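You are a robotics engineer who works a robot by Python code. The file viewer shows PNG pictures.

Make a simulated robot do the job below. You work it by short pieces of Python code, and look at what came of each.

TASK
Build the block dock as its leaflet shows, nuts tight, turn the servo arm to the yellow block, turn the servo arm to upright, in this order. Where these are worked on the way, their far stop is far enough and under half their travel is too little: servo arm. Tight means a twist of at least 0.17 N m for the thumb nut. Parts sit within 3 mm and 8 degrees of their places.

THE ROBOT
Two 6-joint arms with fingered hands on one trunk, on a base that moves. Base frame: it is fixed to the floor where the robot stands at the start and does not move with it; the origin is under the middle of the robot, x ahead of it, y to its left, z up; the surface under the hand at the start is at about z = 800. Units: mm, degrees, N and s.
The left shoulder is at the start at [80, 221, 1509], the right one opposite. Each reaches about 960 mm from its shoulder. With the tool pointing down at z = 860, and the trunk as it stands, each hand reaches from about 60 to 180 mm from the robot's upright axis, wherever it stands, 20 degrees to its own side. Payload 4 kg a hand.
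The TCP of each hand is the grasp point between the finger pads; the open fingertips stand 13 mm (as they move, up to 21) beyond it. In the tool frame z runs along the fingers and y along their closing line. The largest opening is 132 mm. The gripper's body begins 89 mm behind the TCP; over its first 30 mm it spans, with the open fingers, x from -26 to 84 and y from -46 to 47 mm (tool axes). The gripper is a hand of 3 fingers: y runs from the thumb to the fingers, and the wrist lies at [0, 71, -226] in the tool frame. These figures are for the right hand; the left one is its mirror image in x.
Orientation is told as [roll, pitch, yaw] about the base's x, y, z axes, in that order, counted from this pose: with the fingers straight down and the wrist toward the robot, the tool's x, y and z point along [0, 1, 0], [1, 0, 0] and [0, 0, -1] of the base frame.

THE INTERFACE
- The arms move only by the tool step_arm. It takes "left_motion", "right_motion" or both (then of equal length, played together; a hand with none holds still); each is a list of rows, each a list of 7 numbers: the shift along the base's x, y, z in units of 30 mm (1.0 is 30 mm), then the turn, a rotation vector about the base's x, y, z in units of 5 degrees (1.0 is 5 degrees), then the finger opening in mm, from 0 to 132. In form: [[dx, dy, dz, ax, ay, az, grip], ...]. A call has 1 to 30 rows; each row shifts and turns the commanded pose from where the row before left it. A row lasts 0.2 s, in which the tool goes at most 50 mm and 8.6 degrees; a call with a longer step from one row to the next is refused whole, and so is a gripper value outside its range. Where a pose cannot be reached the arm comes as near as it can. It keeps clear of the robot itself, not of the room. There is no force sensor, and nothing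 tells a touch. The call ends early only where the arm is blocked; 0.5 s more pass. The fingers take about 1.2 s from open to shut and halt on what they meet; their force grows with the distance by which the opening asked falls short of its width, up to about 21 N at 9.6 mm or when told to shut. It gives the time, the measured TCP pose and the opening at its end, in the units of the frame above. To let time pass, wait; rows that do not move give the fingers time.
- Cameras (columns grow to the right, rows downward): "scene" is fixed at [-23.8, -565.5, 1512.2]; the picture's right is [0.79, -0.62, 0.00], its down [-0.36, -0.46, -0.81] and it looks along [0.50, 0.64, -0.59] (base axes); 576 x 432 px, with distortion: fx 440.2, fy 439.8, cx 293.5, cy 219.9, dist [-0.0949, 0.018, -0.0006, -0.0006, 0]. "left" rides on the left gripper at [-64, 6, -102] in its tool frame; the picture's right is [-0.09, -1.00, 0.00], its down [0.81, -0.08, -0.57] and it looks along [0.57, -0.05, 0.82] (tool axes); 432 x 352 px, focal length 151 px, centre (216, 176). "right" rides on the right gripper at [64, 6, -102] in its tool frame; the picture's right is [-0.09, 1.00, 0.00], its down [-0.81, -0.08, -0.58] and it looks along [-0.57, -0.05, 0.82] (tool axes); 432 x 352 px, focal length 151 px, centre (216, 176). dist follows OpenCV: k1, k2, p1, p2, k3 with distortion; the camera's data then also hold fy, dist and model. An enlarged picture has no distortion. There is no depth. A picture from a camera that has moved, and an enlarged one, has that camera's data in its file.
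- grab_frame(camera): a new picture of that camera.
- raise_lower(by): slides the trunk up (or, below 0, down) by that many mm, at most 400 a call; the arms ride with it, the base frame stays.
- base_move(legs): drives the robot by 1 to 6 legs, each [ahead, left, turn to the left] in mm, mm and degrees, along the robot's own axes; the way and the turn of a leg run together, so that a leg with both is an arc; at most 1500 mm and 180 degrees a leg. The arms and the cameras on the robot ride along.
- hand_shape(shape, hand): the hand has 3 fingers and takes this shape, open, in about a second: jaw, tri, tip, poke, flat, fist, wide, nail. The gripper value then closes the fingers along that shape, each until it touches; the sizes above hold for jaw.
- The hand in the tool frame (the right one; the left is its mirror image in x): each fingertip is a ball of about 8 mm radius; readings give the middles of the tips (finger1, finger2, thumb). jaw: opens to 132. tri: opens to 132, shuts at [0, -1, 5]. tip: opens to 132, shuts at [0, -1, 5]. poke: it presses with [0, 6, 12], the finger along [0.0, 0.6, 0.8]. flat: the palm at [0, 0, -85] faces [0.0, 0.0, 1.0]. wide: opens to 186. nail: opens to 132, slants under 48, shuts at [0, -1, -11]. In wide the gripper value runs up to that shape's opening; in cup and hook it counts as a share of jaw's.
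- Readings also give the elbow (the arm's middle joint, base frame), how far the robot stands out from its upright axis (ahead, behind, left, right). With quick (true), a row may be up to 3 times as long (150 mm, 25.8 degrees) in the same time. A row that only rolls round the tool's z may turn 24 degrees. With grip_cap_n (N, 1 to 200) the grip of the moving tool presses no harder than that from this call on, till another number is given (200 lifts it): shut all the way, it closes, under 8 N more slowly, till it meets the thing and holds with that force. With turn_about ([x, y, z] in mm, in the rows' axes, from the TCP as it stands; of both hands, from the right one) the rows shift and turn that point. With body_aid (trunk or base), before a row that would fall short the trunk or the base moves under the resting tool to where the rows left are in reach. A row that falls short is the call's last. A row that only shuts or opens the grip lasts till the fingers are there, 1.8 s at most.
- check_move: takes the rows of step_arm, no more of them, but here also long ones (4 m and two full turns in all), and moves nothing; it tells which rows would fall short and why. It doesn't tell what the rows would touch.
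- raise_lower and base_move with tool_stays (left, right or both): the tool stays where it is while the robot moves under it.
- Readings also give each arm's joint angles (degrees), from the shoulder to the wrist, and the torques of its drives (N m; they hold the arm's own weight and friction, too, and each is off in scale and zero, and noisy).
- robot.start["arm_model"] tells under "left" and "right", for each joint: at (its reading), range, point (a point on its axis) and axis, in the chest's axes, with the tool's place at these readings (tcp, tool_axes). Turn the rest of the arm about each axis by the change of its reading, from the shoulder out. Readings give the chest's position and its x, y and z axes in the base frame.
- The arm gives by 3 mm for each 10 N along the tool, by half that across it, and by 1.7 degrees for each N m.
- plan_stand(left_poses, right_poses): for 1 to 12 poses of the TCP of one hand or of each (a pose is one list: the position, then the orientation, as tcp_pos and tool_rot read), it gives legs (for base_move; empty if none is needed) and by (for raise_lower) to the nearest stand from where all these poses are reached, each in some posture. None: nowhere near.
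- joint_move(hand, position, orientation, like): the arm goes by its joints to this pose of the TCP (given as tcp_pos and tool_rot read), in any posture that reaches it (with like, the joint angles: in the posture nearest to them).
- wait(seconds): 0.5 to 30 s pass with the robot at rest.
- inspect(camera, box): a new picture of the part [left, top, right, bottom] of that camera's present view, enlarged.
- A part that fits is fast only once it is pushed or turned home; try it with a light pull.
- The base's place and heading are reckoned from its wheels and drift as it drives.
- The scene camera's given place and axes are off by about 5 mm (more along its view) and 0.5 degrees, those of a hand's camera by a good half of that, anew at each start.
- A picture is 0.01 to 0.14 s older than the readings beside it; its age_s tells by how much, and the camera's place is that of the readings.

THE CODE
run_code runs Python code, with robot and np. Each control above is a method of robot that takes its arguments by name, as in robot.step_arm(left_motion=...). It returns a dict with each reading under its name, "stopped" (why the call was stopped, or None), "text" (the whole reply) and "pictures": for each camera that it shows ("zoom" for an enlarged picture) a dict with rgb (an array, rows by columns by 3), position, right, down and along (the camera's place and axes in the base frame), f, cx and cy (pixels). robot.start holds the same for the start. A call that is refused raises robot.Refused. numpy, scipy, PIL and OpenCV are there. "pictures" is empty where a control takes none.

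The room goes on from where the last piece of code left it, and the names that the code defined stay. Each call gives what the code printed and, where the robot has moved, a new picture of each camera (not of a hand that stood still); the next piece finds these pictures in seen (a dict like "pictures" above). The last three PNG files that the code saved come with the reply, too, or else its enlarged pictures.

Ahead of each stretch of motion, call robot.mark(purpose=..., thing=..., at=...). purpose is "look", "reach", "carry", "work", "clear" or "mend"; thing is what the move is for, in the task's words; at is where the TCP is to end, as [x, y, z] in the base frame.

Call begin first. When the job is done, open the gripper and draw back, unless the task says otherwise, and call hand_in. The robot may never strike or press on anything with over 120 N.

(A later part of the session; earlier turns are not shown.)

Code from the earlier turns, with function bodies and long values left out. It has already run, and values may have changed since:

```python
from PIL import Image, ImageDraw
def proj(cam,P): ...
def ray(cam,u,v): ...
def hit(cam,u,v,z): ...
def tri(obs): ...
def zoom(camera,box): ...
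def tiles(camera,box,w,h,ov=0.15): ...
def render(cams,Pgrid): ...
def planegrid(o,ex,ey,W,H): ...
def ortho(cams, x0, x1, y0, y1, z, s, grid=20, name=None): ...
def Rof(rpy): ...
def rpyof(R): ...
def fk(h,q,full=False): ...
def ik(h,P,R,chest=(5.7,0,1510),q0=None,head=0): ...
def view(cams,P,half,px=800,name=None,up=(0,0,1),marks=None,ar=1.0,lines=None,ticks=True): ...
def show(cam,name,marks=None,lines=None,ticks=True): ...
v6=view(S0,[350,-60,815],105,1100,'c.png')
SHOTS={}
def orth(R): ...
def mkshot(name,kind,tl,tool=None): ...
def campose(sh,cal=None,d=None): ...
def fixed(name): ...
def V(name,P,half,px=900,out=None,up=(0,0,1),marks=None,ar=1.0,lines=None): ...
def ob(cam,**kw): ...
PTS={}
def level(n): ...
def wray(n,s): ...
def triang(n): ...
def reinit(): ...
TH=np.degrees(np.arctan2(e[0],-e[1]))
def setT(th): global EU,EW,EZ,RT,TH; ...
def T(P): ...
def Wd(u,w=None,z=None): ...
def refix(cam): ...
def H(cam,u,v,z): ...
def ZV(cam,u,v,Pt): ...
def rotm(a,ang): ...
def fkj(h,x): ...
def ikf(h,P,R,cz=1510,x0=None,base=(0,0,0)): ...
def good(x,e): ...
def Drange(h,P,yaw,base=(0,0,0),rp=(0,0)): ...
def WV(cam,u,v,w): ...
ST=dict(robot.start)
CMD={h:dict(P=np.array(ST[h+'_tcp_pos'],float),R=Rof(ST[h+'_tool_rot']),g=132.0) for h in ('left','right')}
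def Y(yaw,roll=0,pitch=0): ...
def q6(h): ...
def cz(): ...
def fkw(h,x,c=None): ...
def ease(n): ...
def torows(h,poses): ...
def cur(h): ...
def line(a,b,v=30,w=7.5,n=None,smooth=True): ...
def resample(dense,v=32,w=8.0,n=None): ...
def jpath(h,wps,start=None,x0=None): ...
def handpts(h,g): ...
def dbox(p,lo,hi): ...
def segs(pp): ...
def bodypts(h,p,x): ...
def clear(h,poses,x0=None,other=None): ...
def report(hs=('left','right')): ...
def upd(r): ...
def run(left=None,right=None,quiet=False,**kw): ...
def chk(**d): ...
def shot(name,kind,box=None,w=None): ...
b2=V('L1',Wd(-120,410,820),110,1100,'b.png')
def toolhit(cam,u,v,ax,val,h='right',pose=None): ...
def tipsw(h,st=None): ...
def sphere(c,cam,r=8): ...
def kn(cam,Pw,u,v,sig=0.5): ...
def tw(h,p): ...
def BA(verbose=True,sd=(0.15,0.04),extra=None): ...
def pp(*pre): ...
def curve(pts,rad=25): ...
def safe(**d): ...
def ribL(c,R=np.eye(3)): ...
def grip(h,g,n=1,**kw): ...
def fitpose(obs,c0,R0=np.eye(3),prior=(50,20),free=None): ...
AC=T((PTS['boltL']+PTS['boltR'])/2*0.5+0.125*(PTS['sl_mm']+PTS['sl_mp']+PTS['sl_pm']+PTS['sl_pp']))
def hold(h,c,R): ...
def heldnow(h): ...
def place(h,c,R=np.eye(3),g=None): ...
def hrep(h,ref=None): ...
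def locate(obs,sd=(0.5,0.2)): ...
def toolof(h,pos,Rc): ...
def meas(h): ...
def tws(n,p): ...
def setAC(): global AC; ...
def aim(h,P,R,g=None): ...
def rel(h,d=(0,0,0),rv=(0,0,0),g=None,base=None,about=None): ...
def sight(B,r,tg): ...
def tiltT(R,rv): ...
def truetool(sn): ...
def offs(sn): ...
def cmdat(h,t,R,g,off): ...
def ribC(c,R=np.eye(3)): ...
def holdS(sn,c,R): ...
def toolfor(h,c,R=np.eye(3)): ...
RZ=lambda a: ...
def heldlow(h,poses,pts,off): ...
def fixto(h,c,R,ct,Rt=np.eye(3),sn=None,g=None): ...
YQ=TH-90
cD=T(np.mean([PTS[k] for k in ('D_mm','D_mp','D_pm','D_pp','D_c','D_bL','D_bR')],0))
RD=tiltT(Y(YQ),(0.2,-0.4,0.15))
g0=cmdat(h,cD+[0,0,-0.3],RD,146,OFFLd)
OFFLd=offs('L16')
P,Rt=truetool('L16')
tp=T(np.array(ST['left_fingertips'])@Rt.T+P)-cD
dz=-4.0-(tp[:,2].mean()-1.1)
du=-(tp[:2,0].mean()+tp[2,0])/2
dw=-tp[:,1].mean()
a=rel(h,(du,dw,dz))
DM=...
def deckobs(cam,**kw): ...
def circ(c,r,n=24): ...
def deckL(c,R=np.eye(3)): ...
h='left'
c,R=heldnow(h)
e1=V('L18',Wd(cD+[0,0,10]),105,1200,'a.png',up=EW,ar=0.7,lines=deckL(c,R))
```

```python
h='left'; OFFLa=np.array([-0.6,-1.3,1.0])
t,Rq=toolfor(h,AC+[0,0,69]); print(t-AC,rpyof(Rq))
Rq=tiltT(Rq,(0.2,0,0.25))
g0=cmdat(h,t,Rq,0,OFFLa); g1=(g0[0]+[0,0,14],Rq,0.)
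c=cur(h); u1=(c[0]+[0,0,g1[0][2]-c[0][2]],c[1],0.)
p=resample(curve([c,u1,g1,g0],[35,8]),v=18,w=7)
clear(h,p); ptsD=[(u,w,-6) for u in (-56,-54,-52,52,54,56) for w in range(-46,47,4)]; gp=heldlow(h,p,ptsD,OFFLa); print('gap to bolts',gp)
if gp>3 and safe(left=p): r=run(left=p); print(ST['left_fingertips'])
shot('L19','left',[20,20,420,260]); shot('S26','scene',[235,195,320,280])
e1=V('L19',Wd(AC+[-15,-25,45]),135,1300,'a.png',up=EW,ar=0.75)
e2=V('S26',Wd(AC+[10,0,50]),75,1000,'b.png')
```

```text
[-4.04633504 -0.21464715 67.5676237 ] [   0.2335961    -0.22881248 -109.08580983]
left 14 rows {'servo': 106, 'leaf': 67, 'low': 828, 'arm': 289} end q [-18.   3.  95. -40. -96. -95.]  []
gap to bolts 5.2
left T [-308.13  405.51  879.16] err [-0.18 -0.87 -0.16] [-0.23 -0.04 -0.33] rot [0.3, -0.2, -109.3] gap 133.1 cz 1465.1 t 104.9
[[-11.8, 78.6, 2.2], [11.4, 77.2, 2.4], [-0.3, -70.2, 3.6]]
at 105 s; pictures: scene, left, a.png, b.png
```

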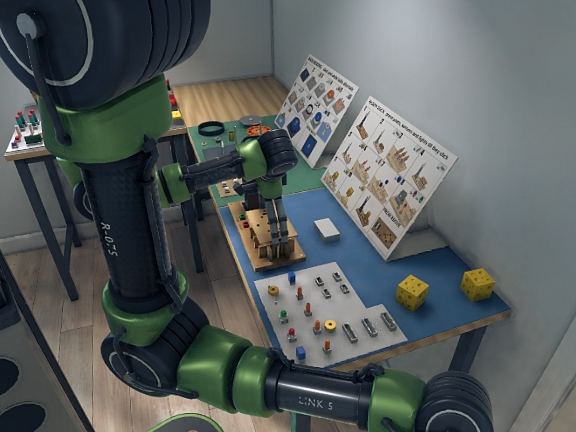

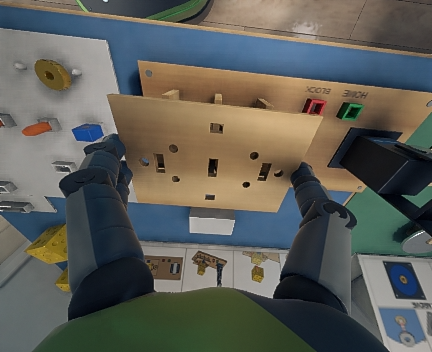

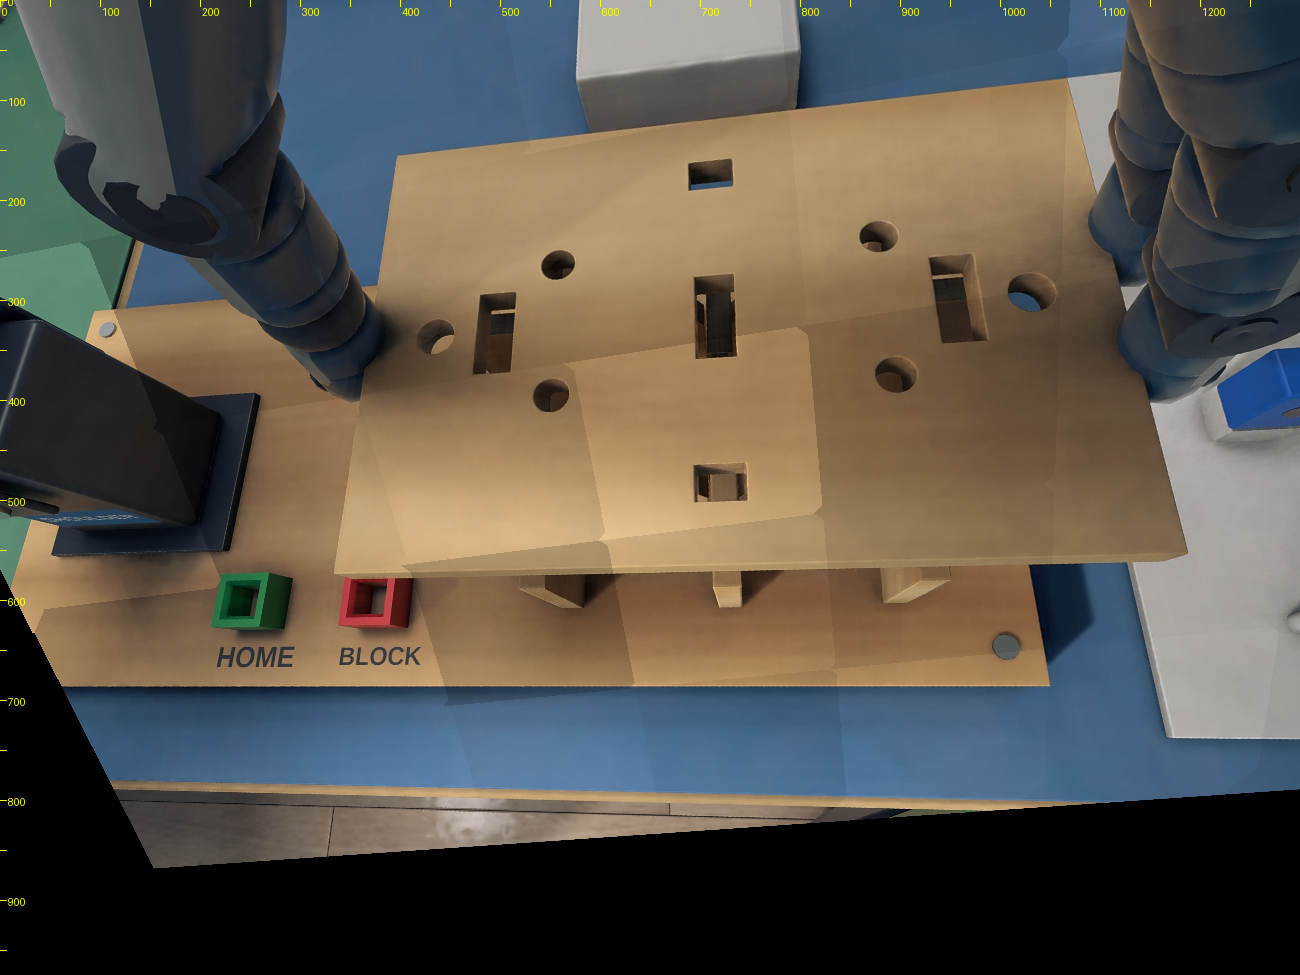

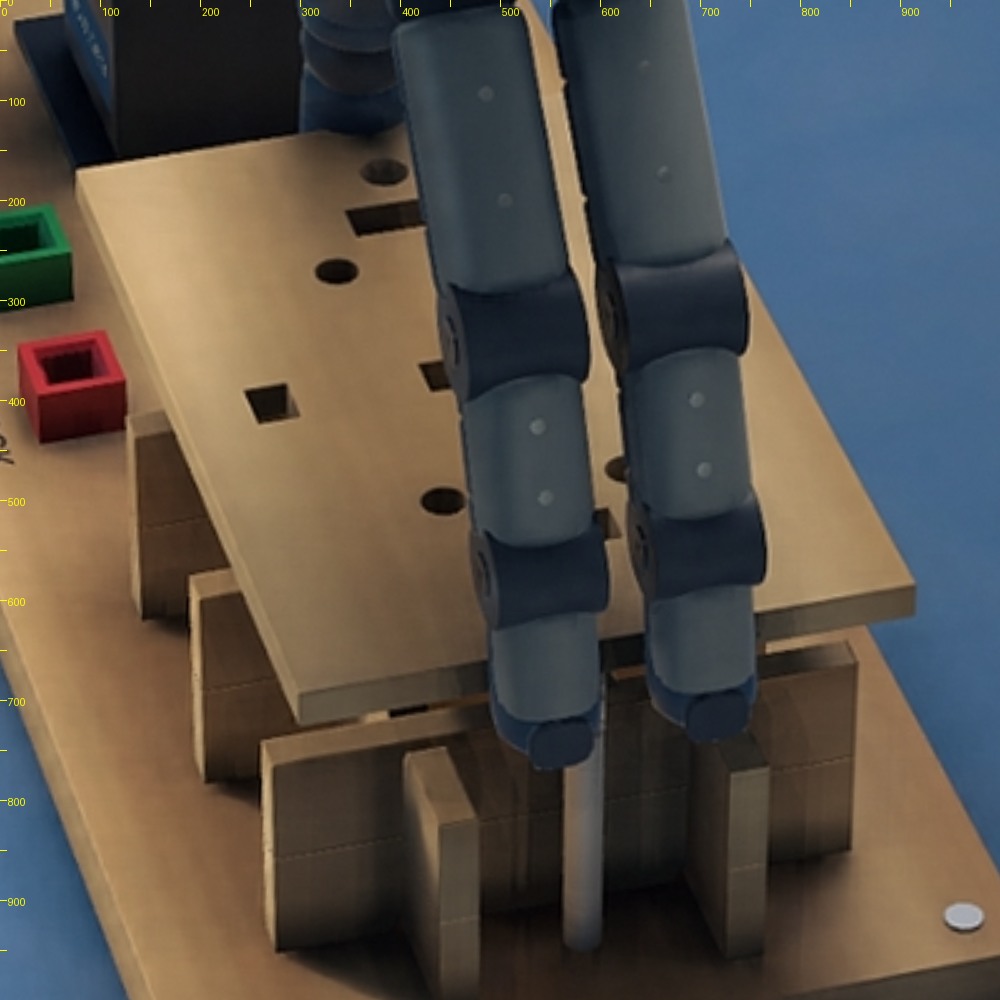

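```python
locate([(e1,1006,646,'rv_pm'),(e1,1050,686,'P_pm'),(e1,107,329,'rv_mp'),(e1,94,311,'P_mp'),(e1,730,607,AC+[0,-45,0]),(e1,239,600,'sockG')],sd=(1.2,0.15))
o=deckobs(e1,mm=(334,572),pm=(1188,553),mp=(398,156),pp=(1067,79),bL=(435,336),bR=(1032,292),h1=(558,264),h2=(551,395),h3=(879,236),h4=(896,374))+deckobs(e2,mm=(76,171),pm=(299,693),pp=(916,584),bL=(384,171),h2=(336,271),h4=(443,500),sm=(272,403))
c,R=fitpose(o,AC+[0,0,69]); print(c-AC); holdS('L19',c,R); offs('L19')
c2,R2=fitpose(o[:10],AC+[0,0,69]); print('hand cam only',c2-AC)
for k in ('bL','bR'): print(k,(R@np.array(DM[k])+c-T(PTS['bolt'+k[1]])).round(2))
```

```text
located L19 [-0.26 -0.22 -0.69 -0.03  0.08  0.08] res [0.24, 0.15, 0.11, 0.06, 0.1, 0.02]
centre [-304.18  405.13  880.62] rot [-0.09  0.12 -0.14] sd [0.06 0.06 0.08 0.12 0.1  0.06] res [0.28, 0.19, 0.15, 0.11, 0.25, 0.14, 0.19, 0.11, 0.15, 0.07, 0.52, 0.24, 0.32, 0.32, 0.39, 0.33, 0.33]
[ 0.32149944 -0.16954685 67.8693425 ]
in hand [ 0.16  3.83 -0.98]
L19 true TCP [-308.01  404.99  879.63] off [-0.06 -1.39  0.31] rot off [-0.21  0.08 -0.35]
centre [-304.23  405.21  880.67] rot [-0.26  0.05 -0.2 ] sd [0.07 0.08 0.11 0.14 0.13 0.07] res [0.19, 0.15, 0.09, 0.11, 0.22, 0.14, 0.14, 0.12, 0.11, 0.04]
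hand cam only [ 0.27378739 -0.09341289 67.91872565]
bL [ 0.36 -0.13 10.16]
bR [ 0.44 -0.26  9.93]
at 105 s; pictures: none, as the robot has not moved
```

```python
h='left'
b=fixto(h,c,R,AC+[0,0,50]); a=fixto(h,c,R,AC+[0,0,66])
r=run(left=line(cur(h),a,n=1)+line(a,b,n=6)); print(ST['left_fingertips'],ST['left_joint torques'])
shot('L20','left',[20,20,420,260]); shot('S27','scene',[235,195,320,280])
e1=V('L20',Wd(AC+[0,-10,45]),100,1200,'a.png',up=EW,ar=0.75)
e2=V('S27',Wd(AC+[10,0,45]),75,1000,'b.png',lines=deckL(AC+[0,0,50]))
```

```text
left T [-310.    405.67  863.79] err [-1.74 -0.87  2.36] [-0.29  0.09 -0.45] rot [0.3, -0.3, -109.1] gap 133.1 cz 1463.9 t 106.9
[[-11.8, 78.6, 2.2], [11.4, 77.2, 2.4], [-0.3, -70.2, 3.6]] [0.8, 10.09, 0.62, 8.12, -0.71, -0.22, -0.52]
at 107 s; pictures: scene, left, a.png, b.png
```

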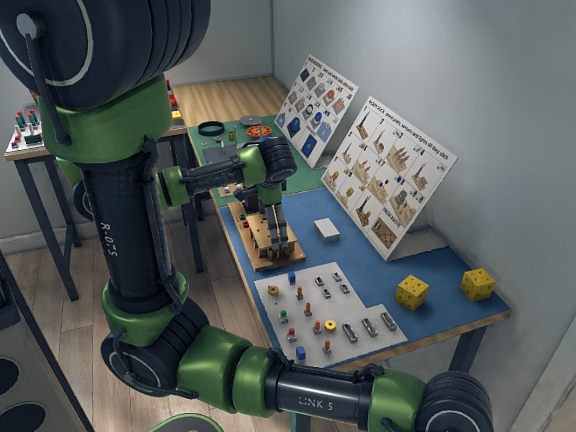

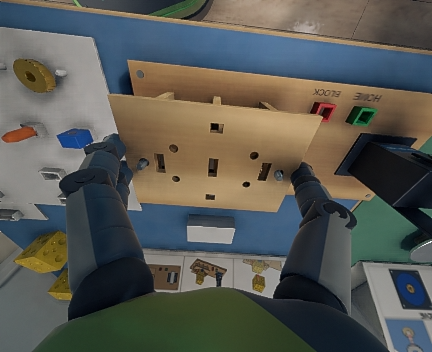

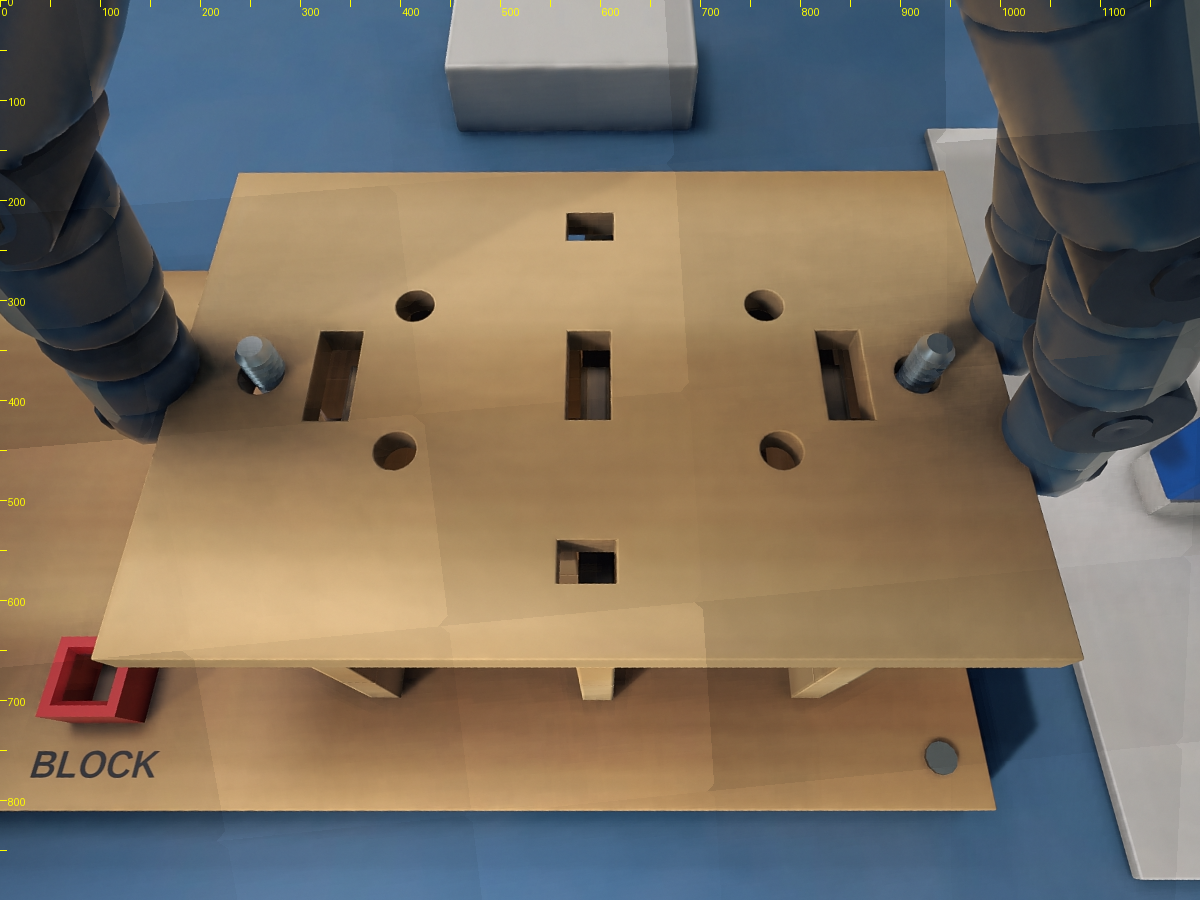

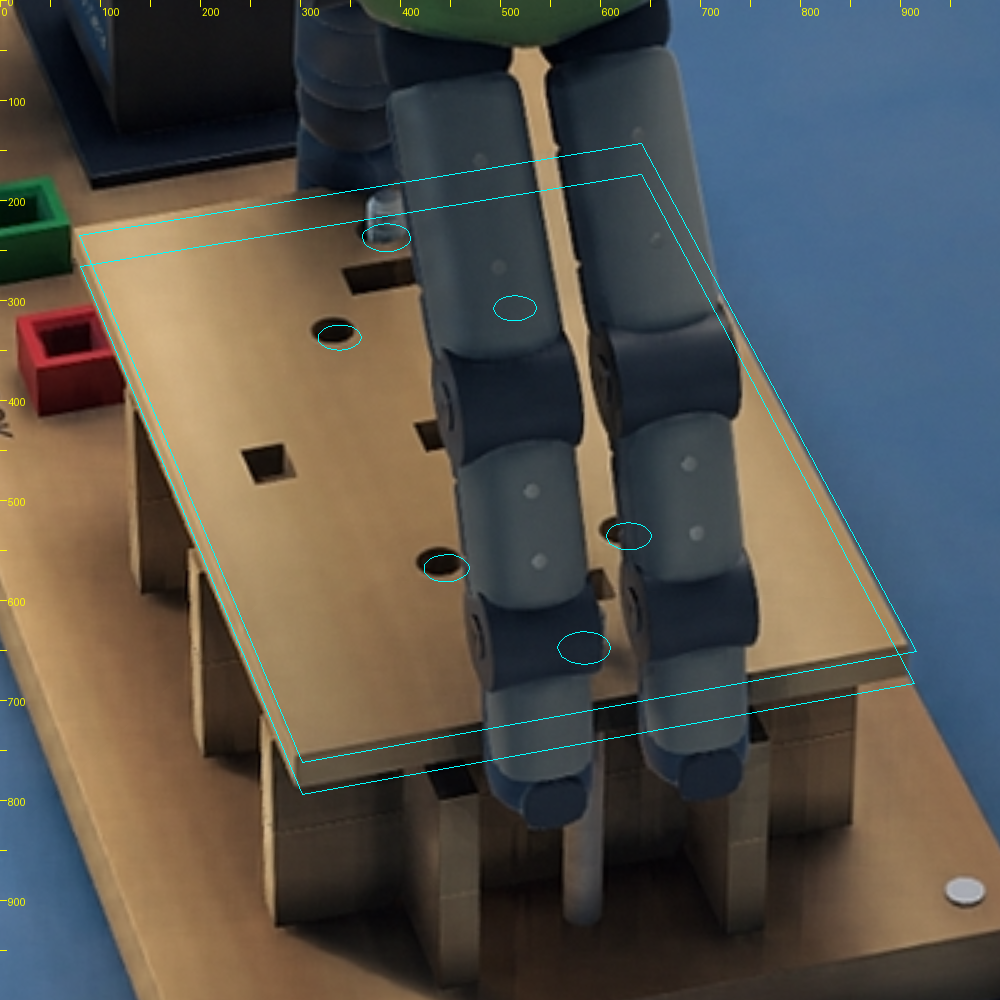

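```python
h='left'
a=rel(h,(0.6,0.4,-2)); b=rel(h,(0.6,0.4,-9.4))
r=run(left=line(cur(h),a,n=1)+line(a,b,n=4)); print(ST['left_fingertips'],ST['left_joint torques'])
shot('L21','left',[20,20,420,260]); shot('S28','scene',[235,195,320,280])
e1=V('L21',Wd(AC+[0,-10,42]),100,1200,'a.png',up=EW,ar=0.75)
e2=V('S28',Wd(AC+[10,0,40]),75,1000,'b.png',lines=deckL(AC+[0,0,42]))
```

```text
left T [-308.65  405.6   854.64] err [-0.98 -1.35  2.6 ] [-0.33  0.01 -0.4 ] rot [0.3, -0.5, -109.2] gap 133.0 cz 1464.0 t 108.3
[[-11.8, 78.6, 2.2], [11.4, 77.2, 2.4], [-0.5, -72.5, 3.3]] [0.15, 10.93, 0.26, 6.29, -0.53, -0.16, -0.4]
at 108 s; pictures: scene, left, a.png, b.png
```

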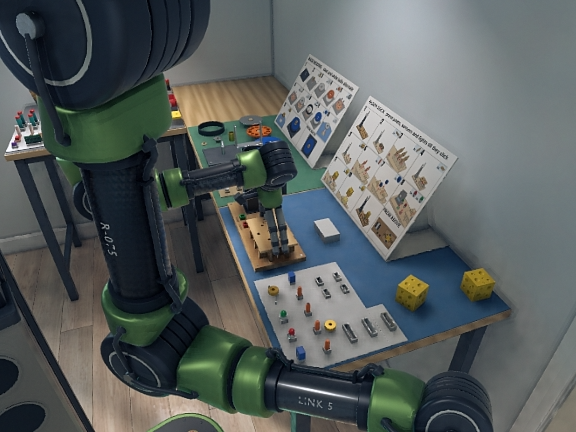

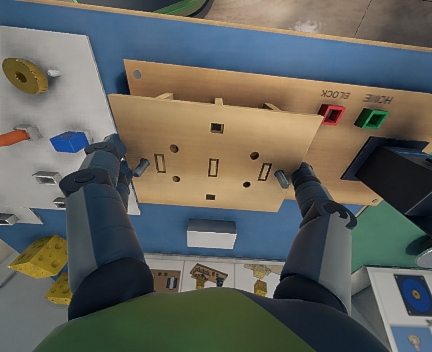

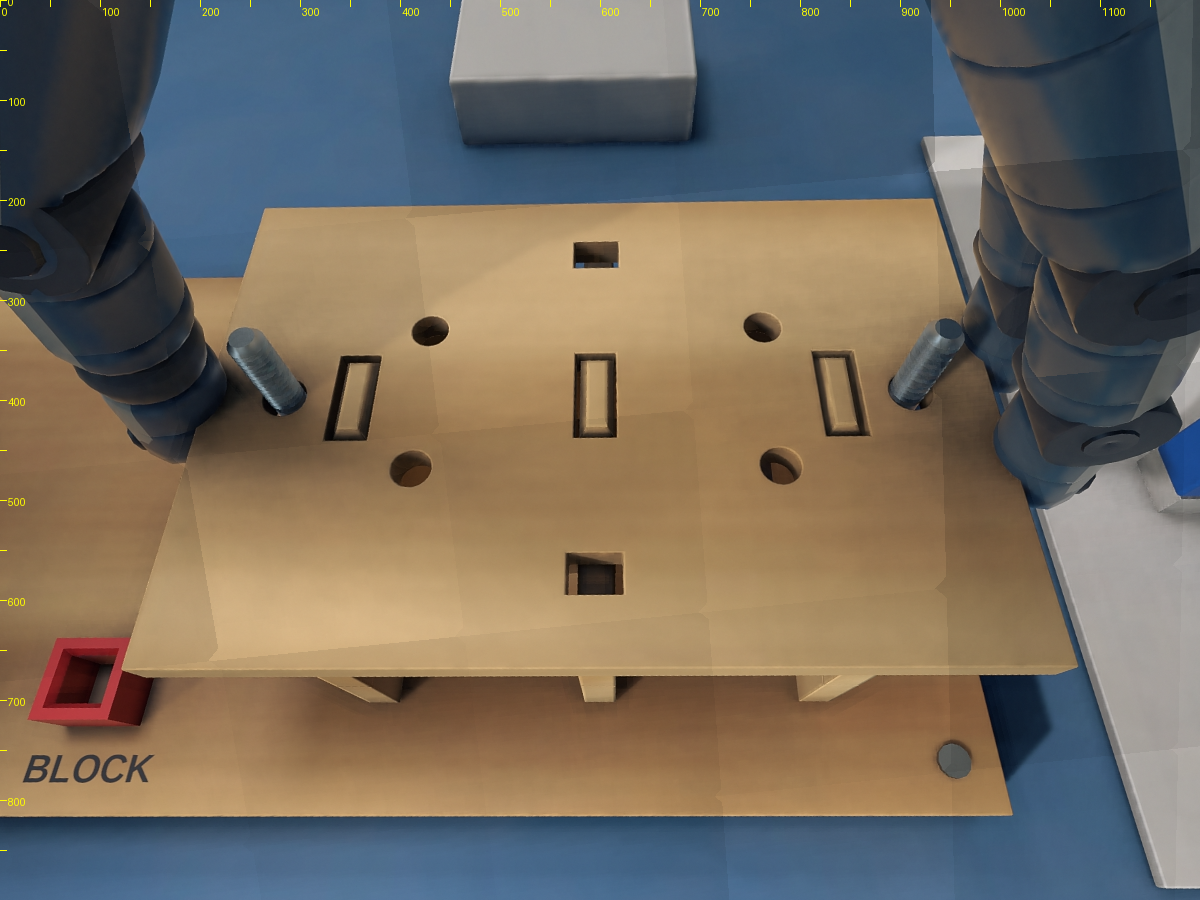

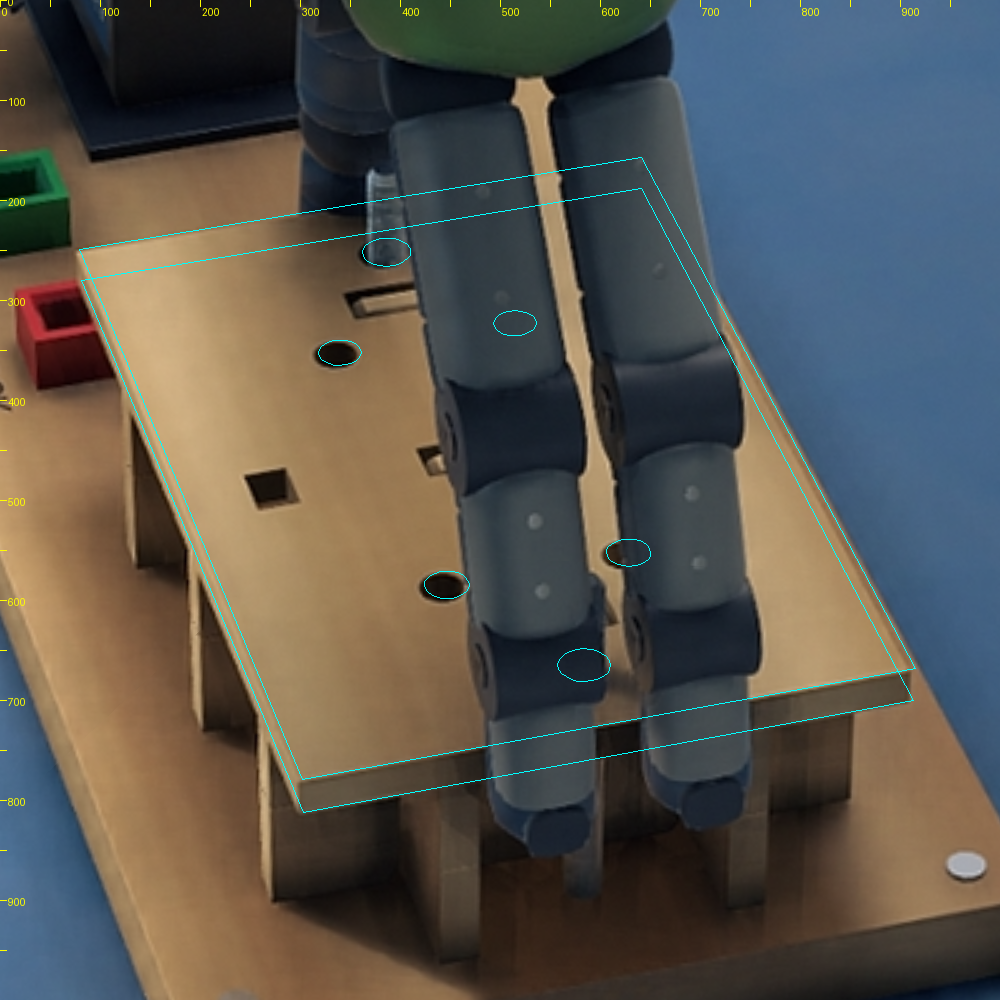

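```python
locate([(e1,954,760,'rv_pm'),(e1,1012,815,'P_pm'),(e1,600,702,AC+[0,-45,0]),(e1,245,338,'boltL'),(e1,948,332,'boltR')],sd=(1.2,0.15))
cDk,RDk=fitpose(deckobs(e1,mm=(122,669),pm=(1078,666),mp=(265,209),pp=(933,199),h1=(430,331),h2=(411,468),h3=(762,327),h4=(781,465)),AC+[0,0,42]); print(cDk-AC)
def tri2(*obs):
    p,res=tri([(refix(c),u,v) for c,u,v in obs]); return T(p).round(2),res
print('tray corner',tri2((v6,208,190),(b2,681,975)))
pp('nut','pin')
n1=T(PTS['nut1'])
f1=V('L1',Wd(n1+[0,0,-6]),22,800,'a.png'); f2=V('L2',PTS['nut2'],20,700,'b.png',up=EU); f3=V('S0',Wd(n1+[0,0,-6]),22,700,'c.png')
```

```text
located L21 [-0.45 -1.56 -0.14 -0.11 -0.03 -0.04] res [0.12, 0.09, 0.22, 0.14, 0.11]
centre [-304.69  404.79  854.7 ] rot [-0.22 -0.22 -0.01] sd [0.08 0.08 0.11 0.14 0.13 0.07] res [0.11, 0.08, 0.15, 0.17, 0.14, 0.04, 0.07, 0.09]
[-0.18611366 -0.51313118 41.95175573]
tray corner (array([-198.8 ,  328.53,  801.58]), array([0.14, 0.14]))
nut1 [-145.99  359.66  814.69] [0.4 0.4 0.6]
nut2 [ -8.8  439.36 814.64] [0.4 0.4 0.6]
pin1 [-113.19  410.42  834.65] [0.3 0.4 0.5]
pin2 [-61.36 410.41 834.63] [0.4 0.4 0.5]
pin3 [ -9.42 410.49 834.59] [0.4 0.4 0.5]
pin4 [ 42.81 410.5  834.58] [0.5 0.5 0.6]
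at 108 s; pictures: a.png, b.png, c.png
```

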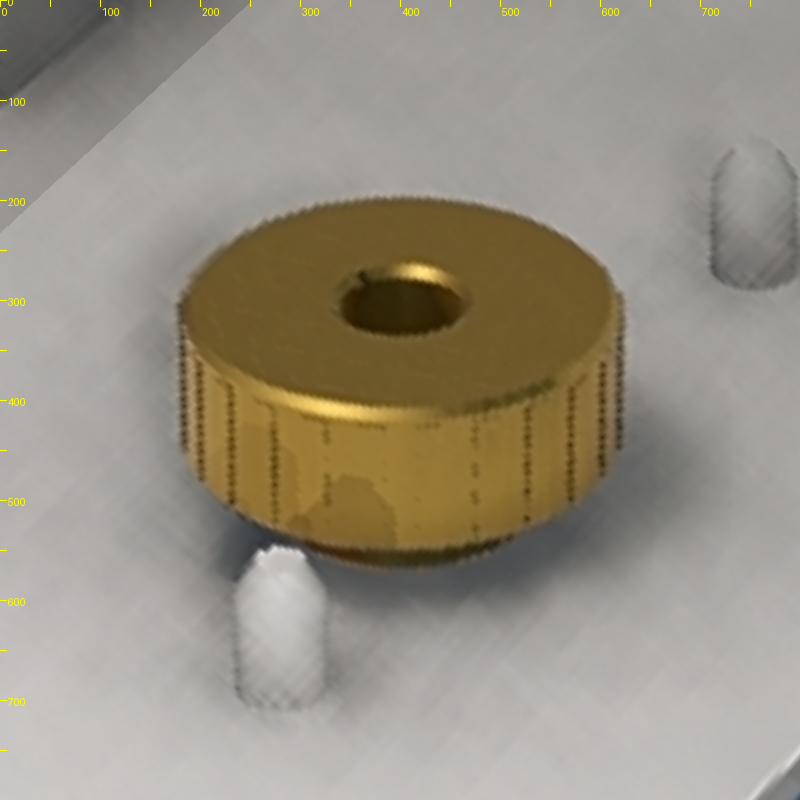

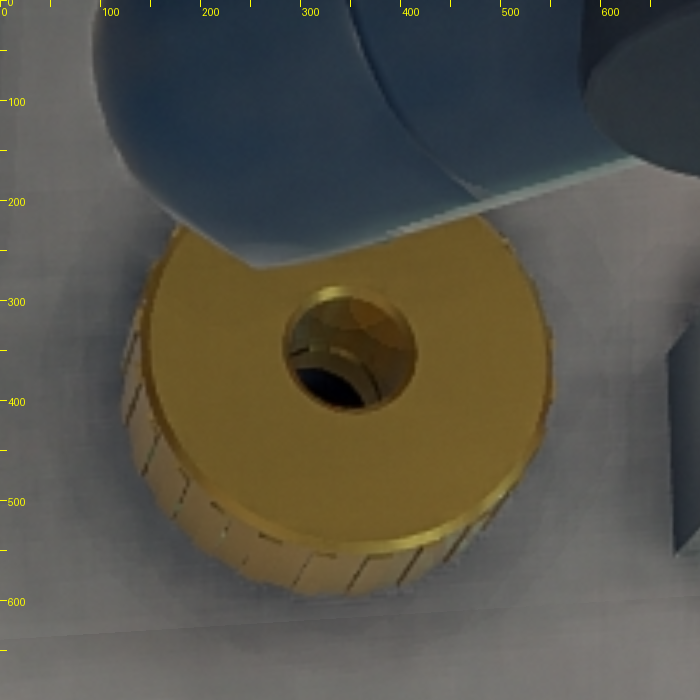

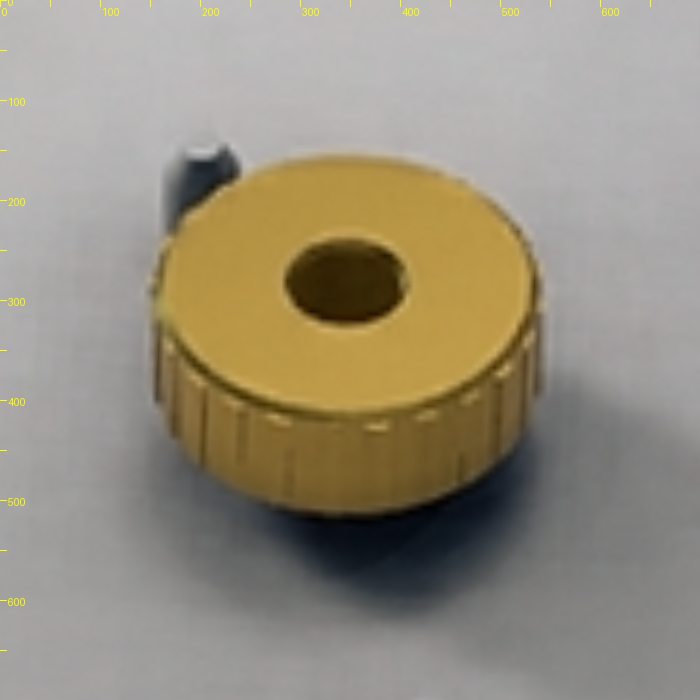

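```python
h='left'
robot.mark(purpose='clear',thing='deck',at=Wd(AC+[0,0,85]).round(1).tolist())
r=grip(h,160,quiet=True)
r=run(left=line(cur(h),rel(h,(0,0,42)),n=3),quiet=True)
r=upd(robot.hand_shape(shape='jaw',hand='left')); CMD[h]['g']=132.
def Yt(phi): return Y(TH+phi)
n1=T(PTS['nut1']); n2=T(PTS['nut2'])
def tcp_for(c,R,o): return np.array(c,float)-T(R@np.array(o,float))   # tool point o onto table point c
Rn=Yt(-135); tg_=tcp_for([n1[0],n1[1],813.2],Rn,[0,2,5.6])
OFFLn=np.array([-0.6,-1.5,1.2])
g0=cmdat(h,tg_+[0,0,17],Rn,34,OFFLn); g1=(g0[0]+[0,0,58],Rn,40.)
p=resample(curve([cur(h),g1,g0],[35]),v=24,w=7)
clear(h,p)
robot.mark(purpose='reach',thing='thumb nut',at=Wd(tg_).round(1).tolist())
if safe(left=p): r=run(left=p); print(ST['left_fingertips'])
shot('L22','left',[60,20,380,260]); shot('S29','scene',[235,195,320,280])
e1=V('L22',Wd(n1+[5,10,0]),75,1100,'a.png',up=truetool('L22')[1][:,0])
e2=V('S29',Wd(AC+[10,0,40]),75,900,'b.png',lines=deckL(AC+[0,0,42]))
```

```text
left 11 rows {'servo': 82, 'leaf': 232, 'low': 821, 'arm': 205} end q [ -43.   -7.   98.  -38.  -78. -108.]  []
left T [-148.99  361.3   836.21] err [-2.19 -1.27  1.61] [-0.23  0.07 -0.21] rot [-0.2, -0.1, -154.2] gap 32.7 cz 1463.9 t 114.5
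[[-11.9, 23.5, 4.7], [12.5, 23.2, 4.5], [0.0, -23.0, 2.5]]
at 115 s; pictures: scene, left, a.png, b.png
```

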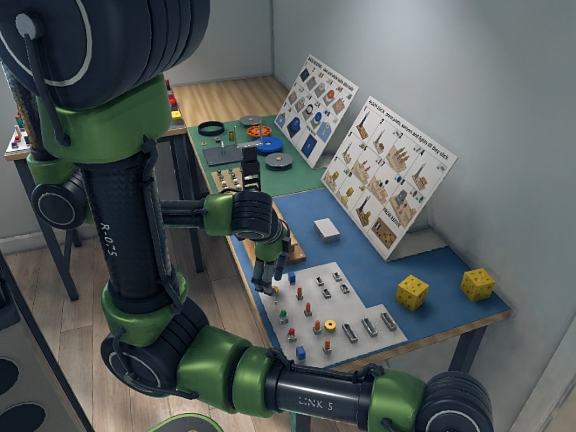

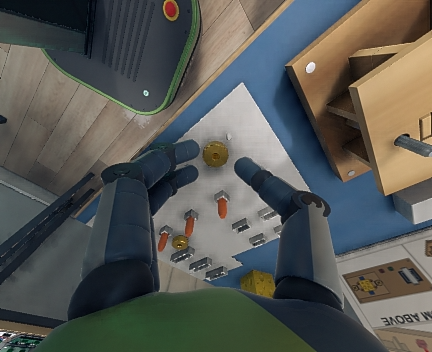

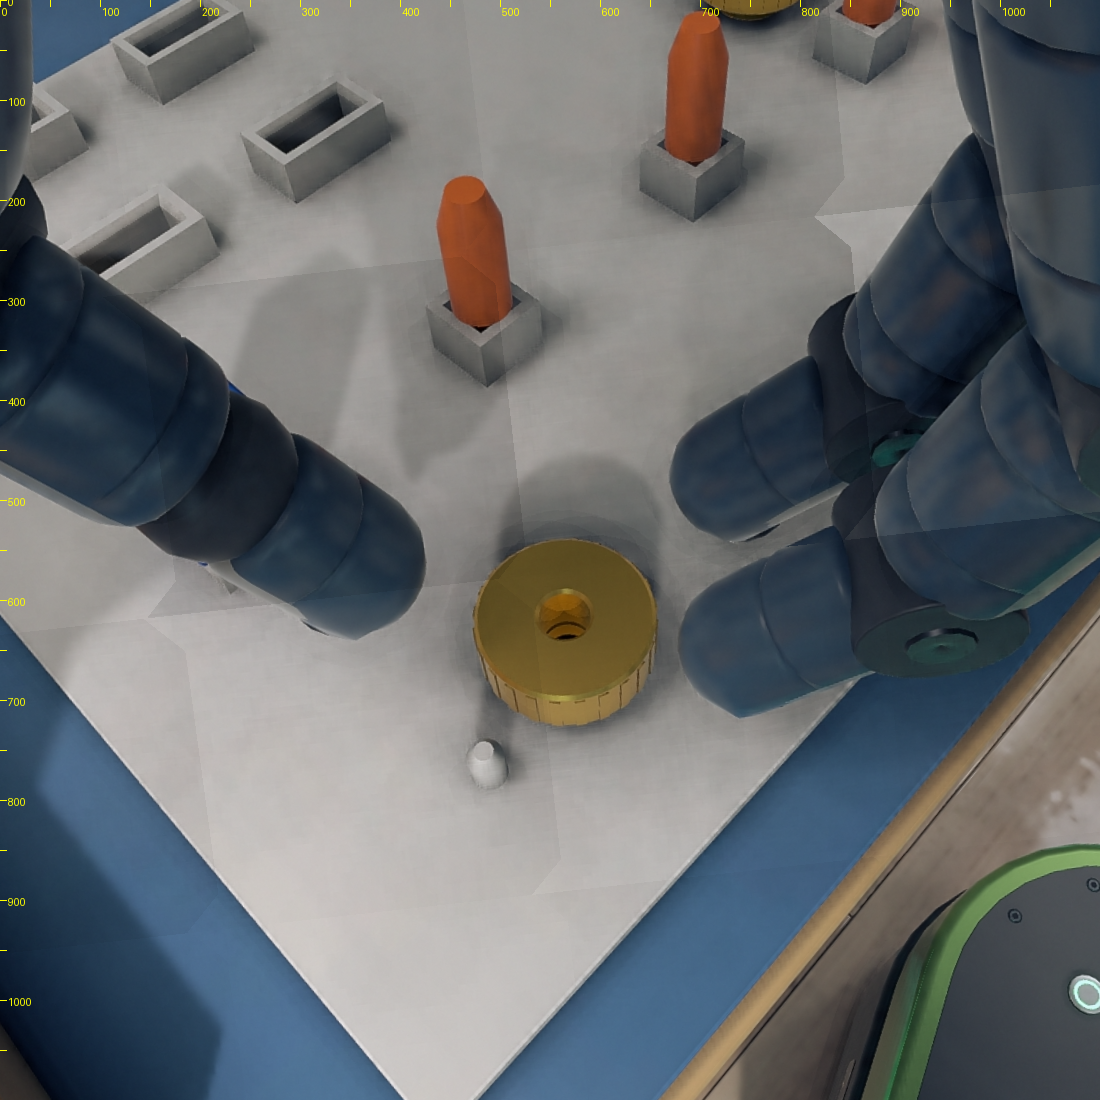

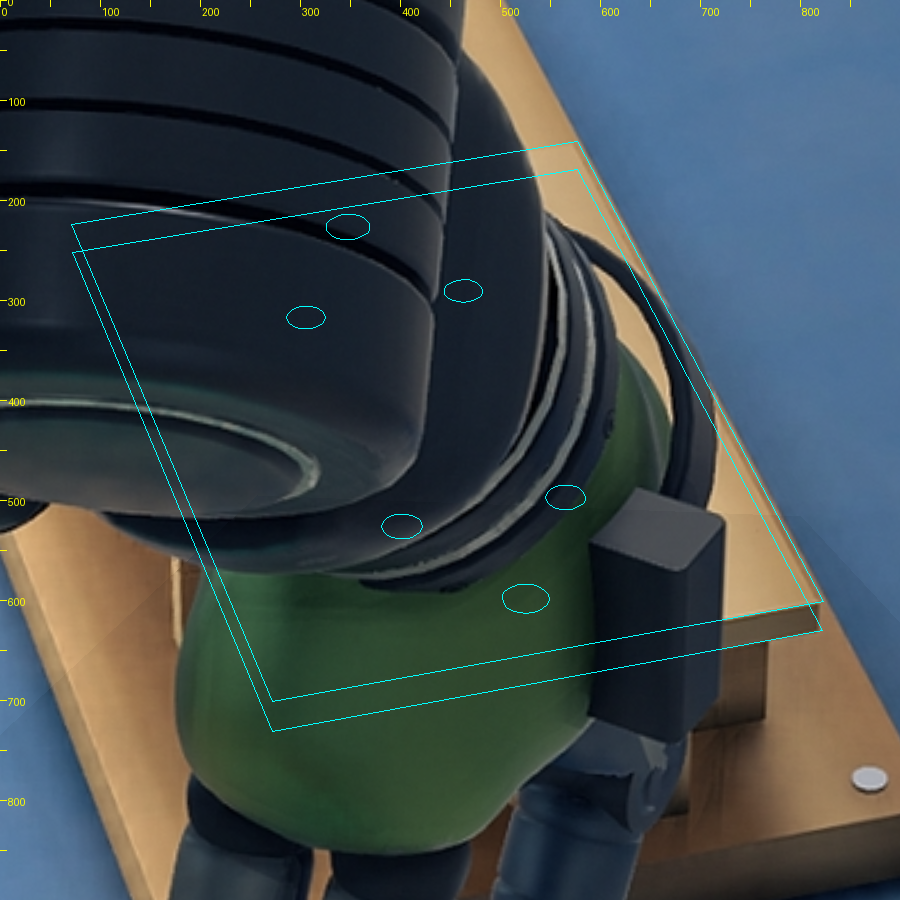

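```python
def pt(n): return PTS[n] if isinstance(n,str) else Wd(n)
MON={}
def mont(sn,names,half=7,px=280,out='m.png',cols=4,up=None):
    """montage of small views centred on the predicted places; centre = (px/2,px/2) in each cell"""
    if up is None: up=truetool(sn)[1][:,0]*(1 if SHOTS[sn]['kind']=='left' else -1) if SHOTS[sn]['kind']!='scene' else (0,0,1)
    rows=(len(names)+cols-1)//cols; im=Image.new('RGB',(min(cols,len(names))*px,rows*px)); MON[sn]=[]
    for i,n in enumerate(names):
        c=V(sn,pt(n),half,px,None,up=up); cell=Image.fromarray(c['rgb']); d=ImageDraw.Draw(cell); m=px/2
        for a,b in [((m-4,m),(m+4,m)),((m,m-4),(m,m+4))]: d.line([a,b],fill=(255,0,255))
        d.rectangle([0,0,px-1,px-1],outline=(255,255,0)); d.text((4,4),"%d %s"%(i,n if isinstance(n,str) else ''),fill=(255,255,0))
        ox,oy=(i%cols)*px,(i//cols)*px; im.paste(cell,(ox,oy)); MON[sn].append((c,ox,oy,n))
    im.save(out)
def mobs(sn,**kw):
    out=[]
    for k,(u,v) in kw.items():
        c,ox,oy,n=MON[sn][int(k[1:])]; out.append((c,u-ox,v-oy,n))
    return out
mont('L22',['nut1','pin1','pin2','rv_pm','P_pm','rv_pp','pin3',[-198.8,328.53,801.58]])
```

```text
at 115 s; pictures: m.png
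```

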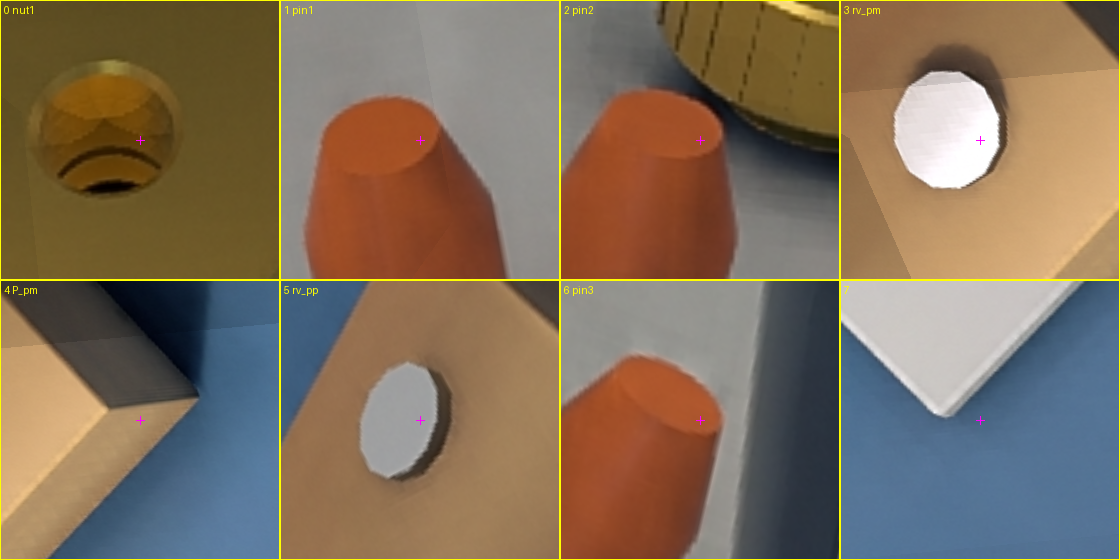

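```python
locate(mobs('L22',c0=(104,128),c1=(381,135),c2=(666,124),c3=(947,130),c4=(108,409),c5=(399,420),c6=(668,394),c7=(939,407)),sd=(1.2,0.2)); OFFLn=offs('L22')
n1=H(MON['L22'][0][0],104,128,814.65); print(n1)
h='left'
tg_=tcp_for([n1[0],n1[1],813.2],Rn,[0,2,5.2])
g0=cmdat(h,tg_,tiltT(Rn,(0.2,0,0.2)),34,OFFLn)
r=run(left=line(cur(h),g0,n=5)); print(ST['left_fingertips'],ST['left_joint torques'])
shot('L23','left',[60,20,380,260])
e1=V('L23',Wd(n1),40,900,'a.png',up=truetool('L23')[1][:,0],ar=0.7)
mont('L23',['nut1','pin1','pin2','rv_pm','P_pm','rv_pp','pin3',[-198.8,328.53,801.58]])
```

```text
located L22 [-1.98 -0.61 -0.32  0.02  0.07  0.07] res [0.08, 0.07, 0.12, 0.1, 0.1, 0.1, 0.06, 0.27]
L22 true TCP [-148.06  359.58  836.1 ] off [-1.26 -2.99  1.5 ] rot off [-0.19  0.16 -0.22]
[-145.89399324  359.69309347  814.65      ]
left T [-147.49  361.71  819.46] err [-1.44 -2.39  2.56] [-0.5   0.07 -0.39] rot [-0.2, -0.2, -154.2] gap 33.6 cz 1465.7 t 115.9
[[-11.7, 24.8, 4.8], [11.9, 25.7, 6.2], [0.1, -26.0, 4.0]] [0.03, 8.86, 0.32, 7.88, -0.34, 0.42, -0.25]
at 116 s; pictures: scene, left, a.png, m.png
```

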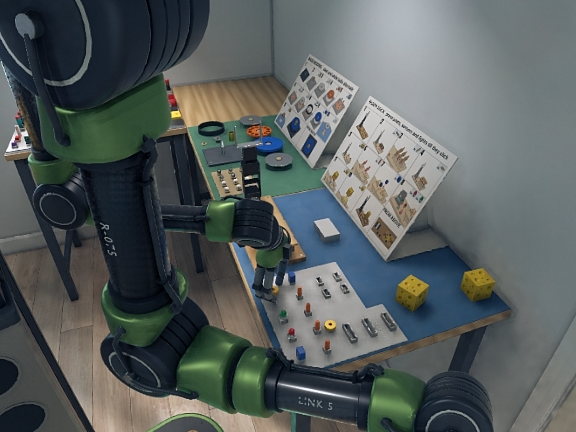

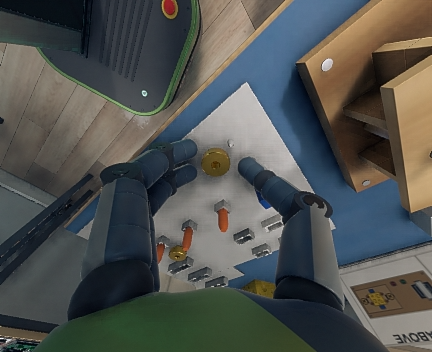

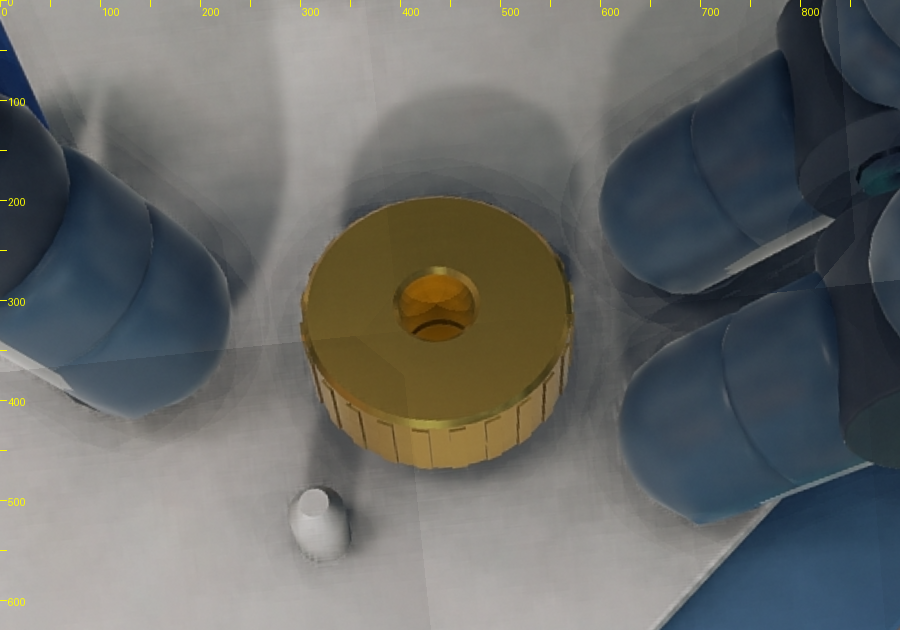

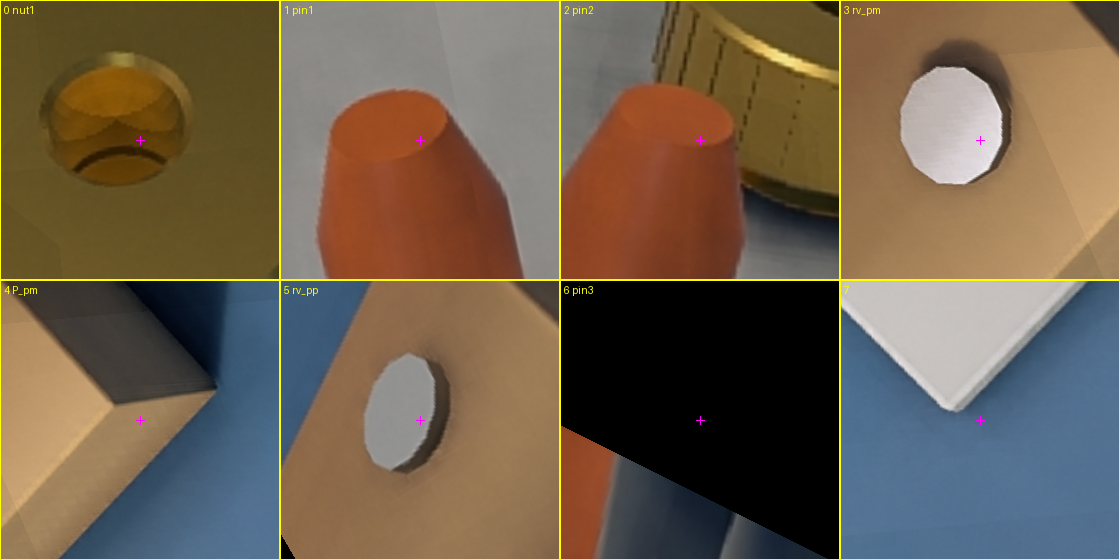

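```python
locate(mobs('L23',c0=(116,118),c1=(389,125),c2=(675,115),c3=(952,125),c4=(115,405),c5=(399,412),c7=(947,401)),sd=(1.2,0.2)); offs('L23')
P,Rt=truetool('L23'); print('nut in tool',(Rt.T@(Wd(n1)-P)).round(2))
dz=min(0,818.2-P[2]); print(dz)
h='left'; a=rel(h,(0,0,dz)) if dz<-0.5 else cur(h)
r=run(left=([a] if dz<-0.5 else [])+[(a[0],a[1],0.)],grip_cap_n=12); print(ST['left_fingertips'],ST['left_joint torques'])
shot('L24','left',[150,100,290,230])
e1=V('L24',Wd(n1),30,900,'a.png',up=truetool('L24')[1][:,0],ar=0.7)
```

```text
located L23 [-1.38 -1.11 -0.05  0.01  0.05  0.09] res [0.18, 0.06, 0.01, 0.08, 0.14, 0.07, 0.32]
L23 true TCP [-147.14  360.17  818.86] off [-1.09 -3.93  1.96] rot off [-0.45  0.15 -0.43]
nut in tool [0.57 1.21 4.21]
-0.6608523263214465
left T [-147.48  362.52  818.23] err [-1.44 -1.58  1.99] [-0.39  0.1  -0.32] rot [-0.2, -0.1, -154.2] gap 15.1 cz 1465.6 t 117.1
[[-12.1, 17.6, 5.9], [12.2, 13.9, 6.1], [0.2, -19.1, 3.4]] [-0.29, 7.39, 0.58, 6.81, -0.6, 0.25, -0.38]
at 117 s; pictures: scene, left, a.png
```

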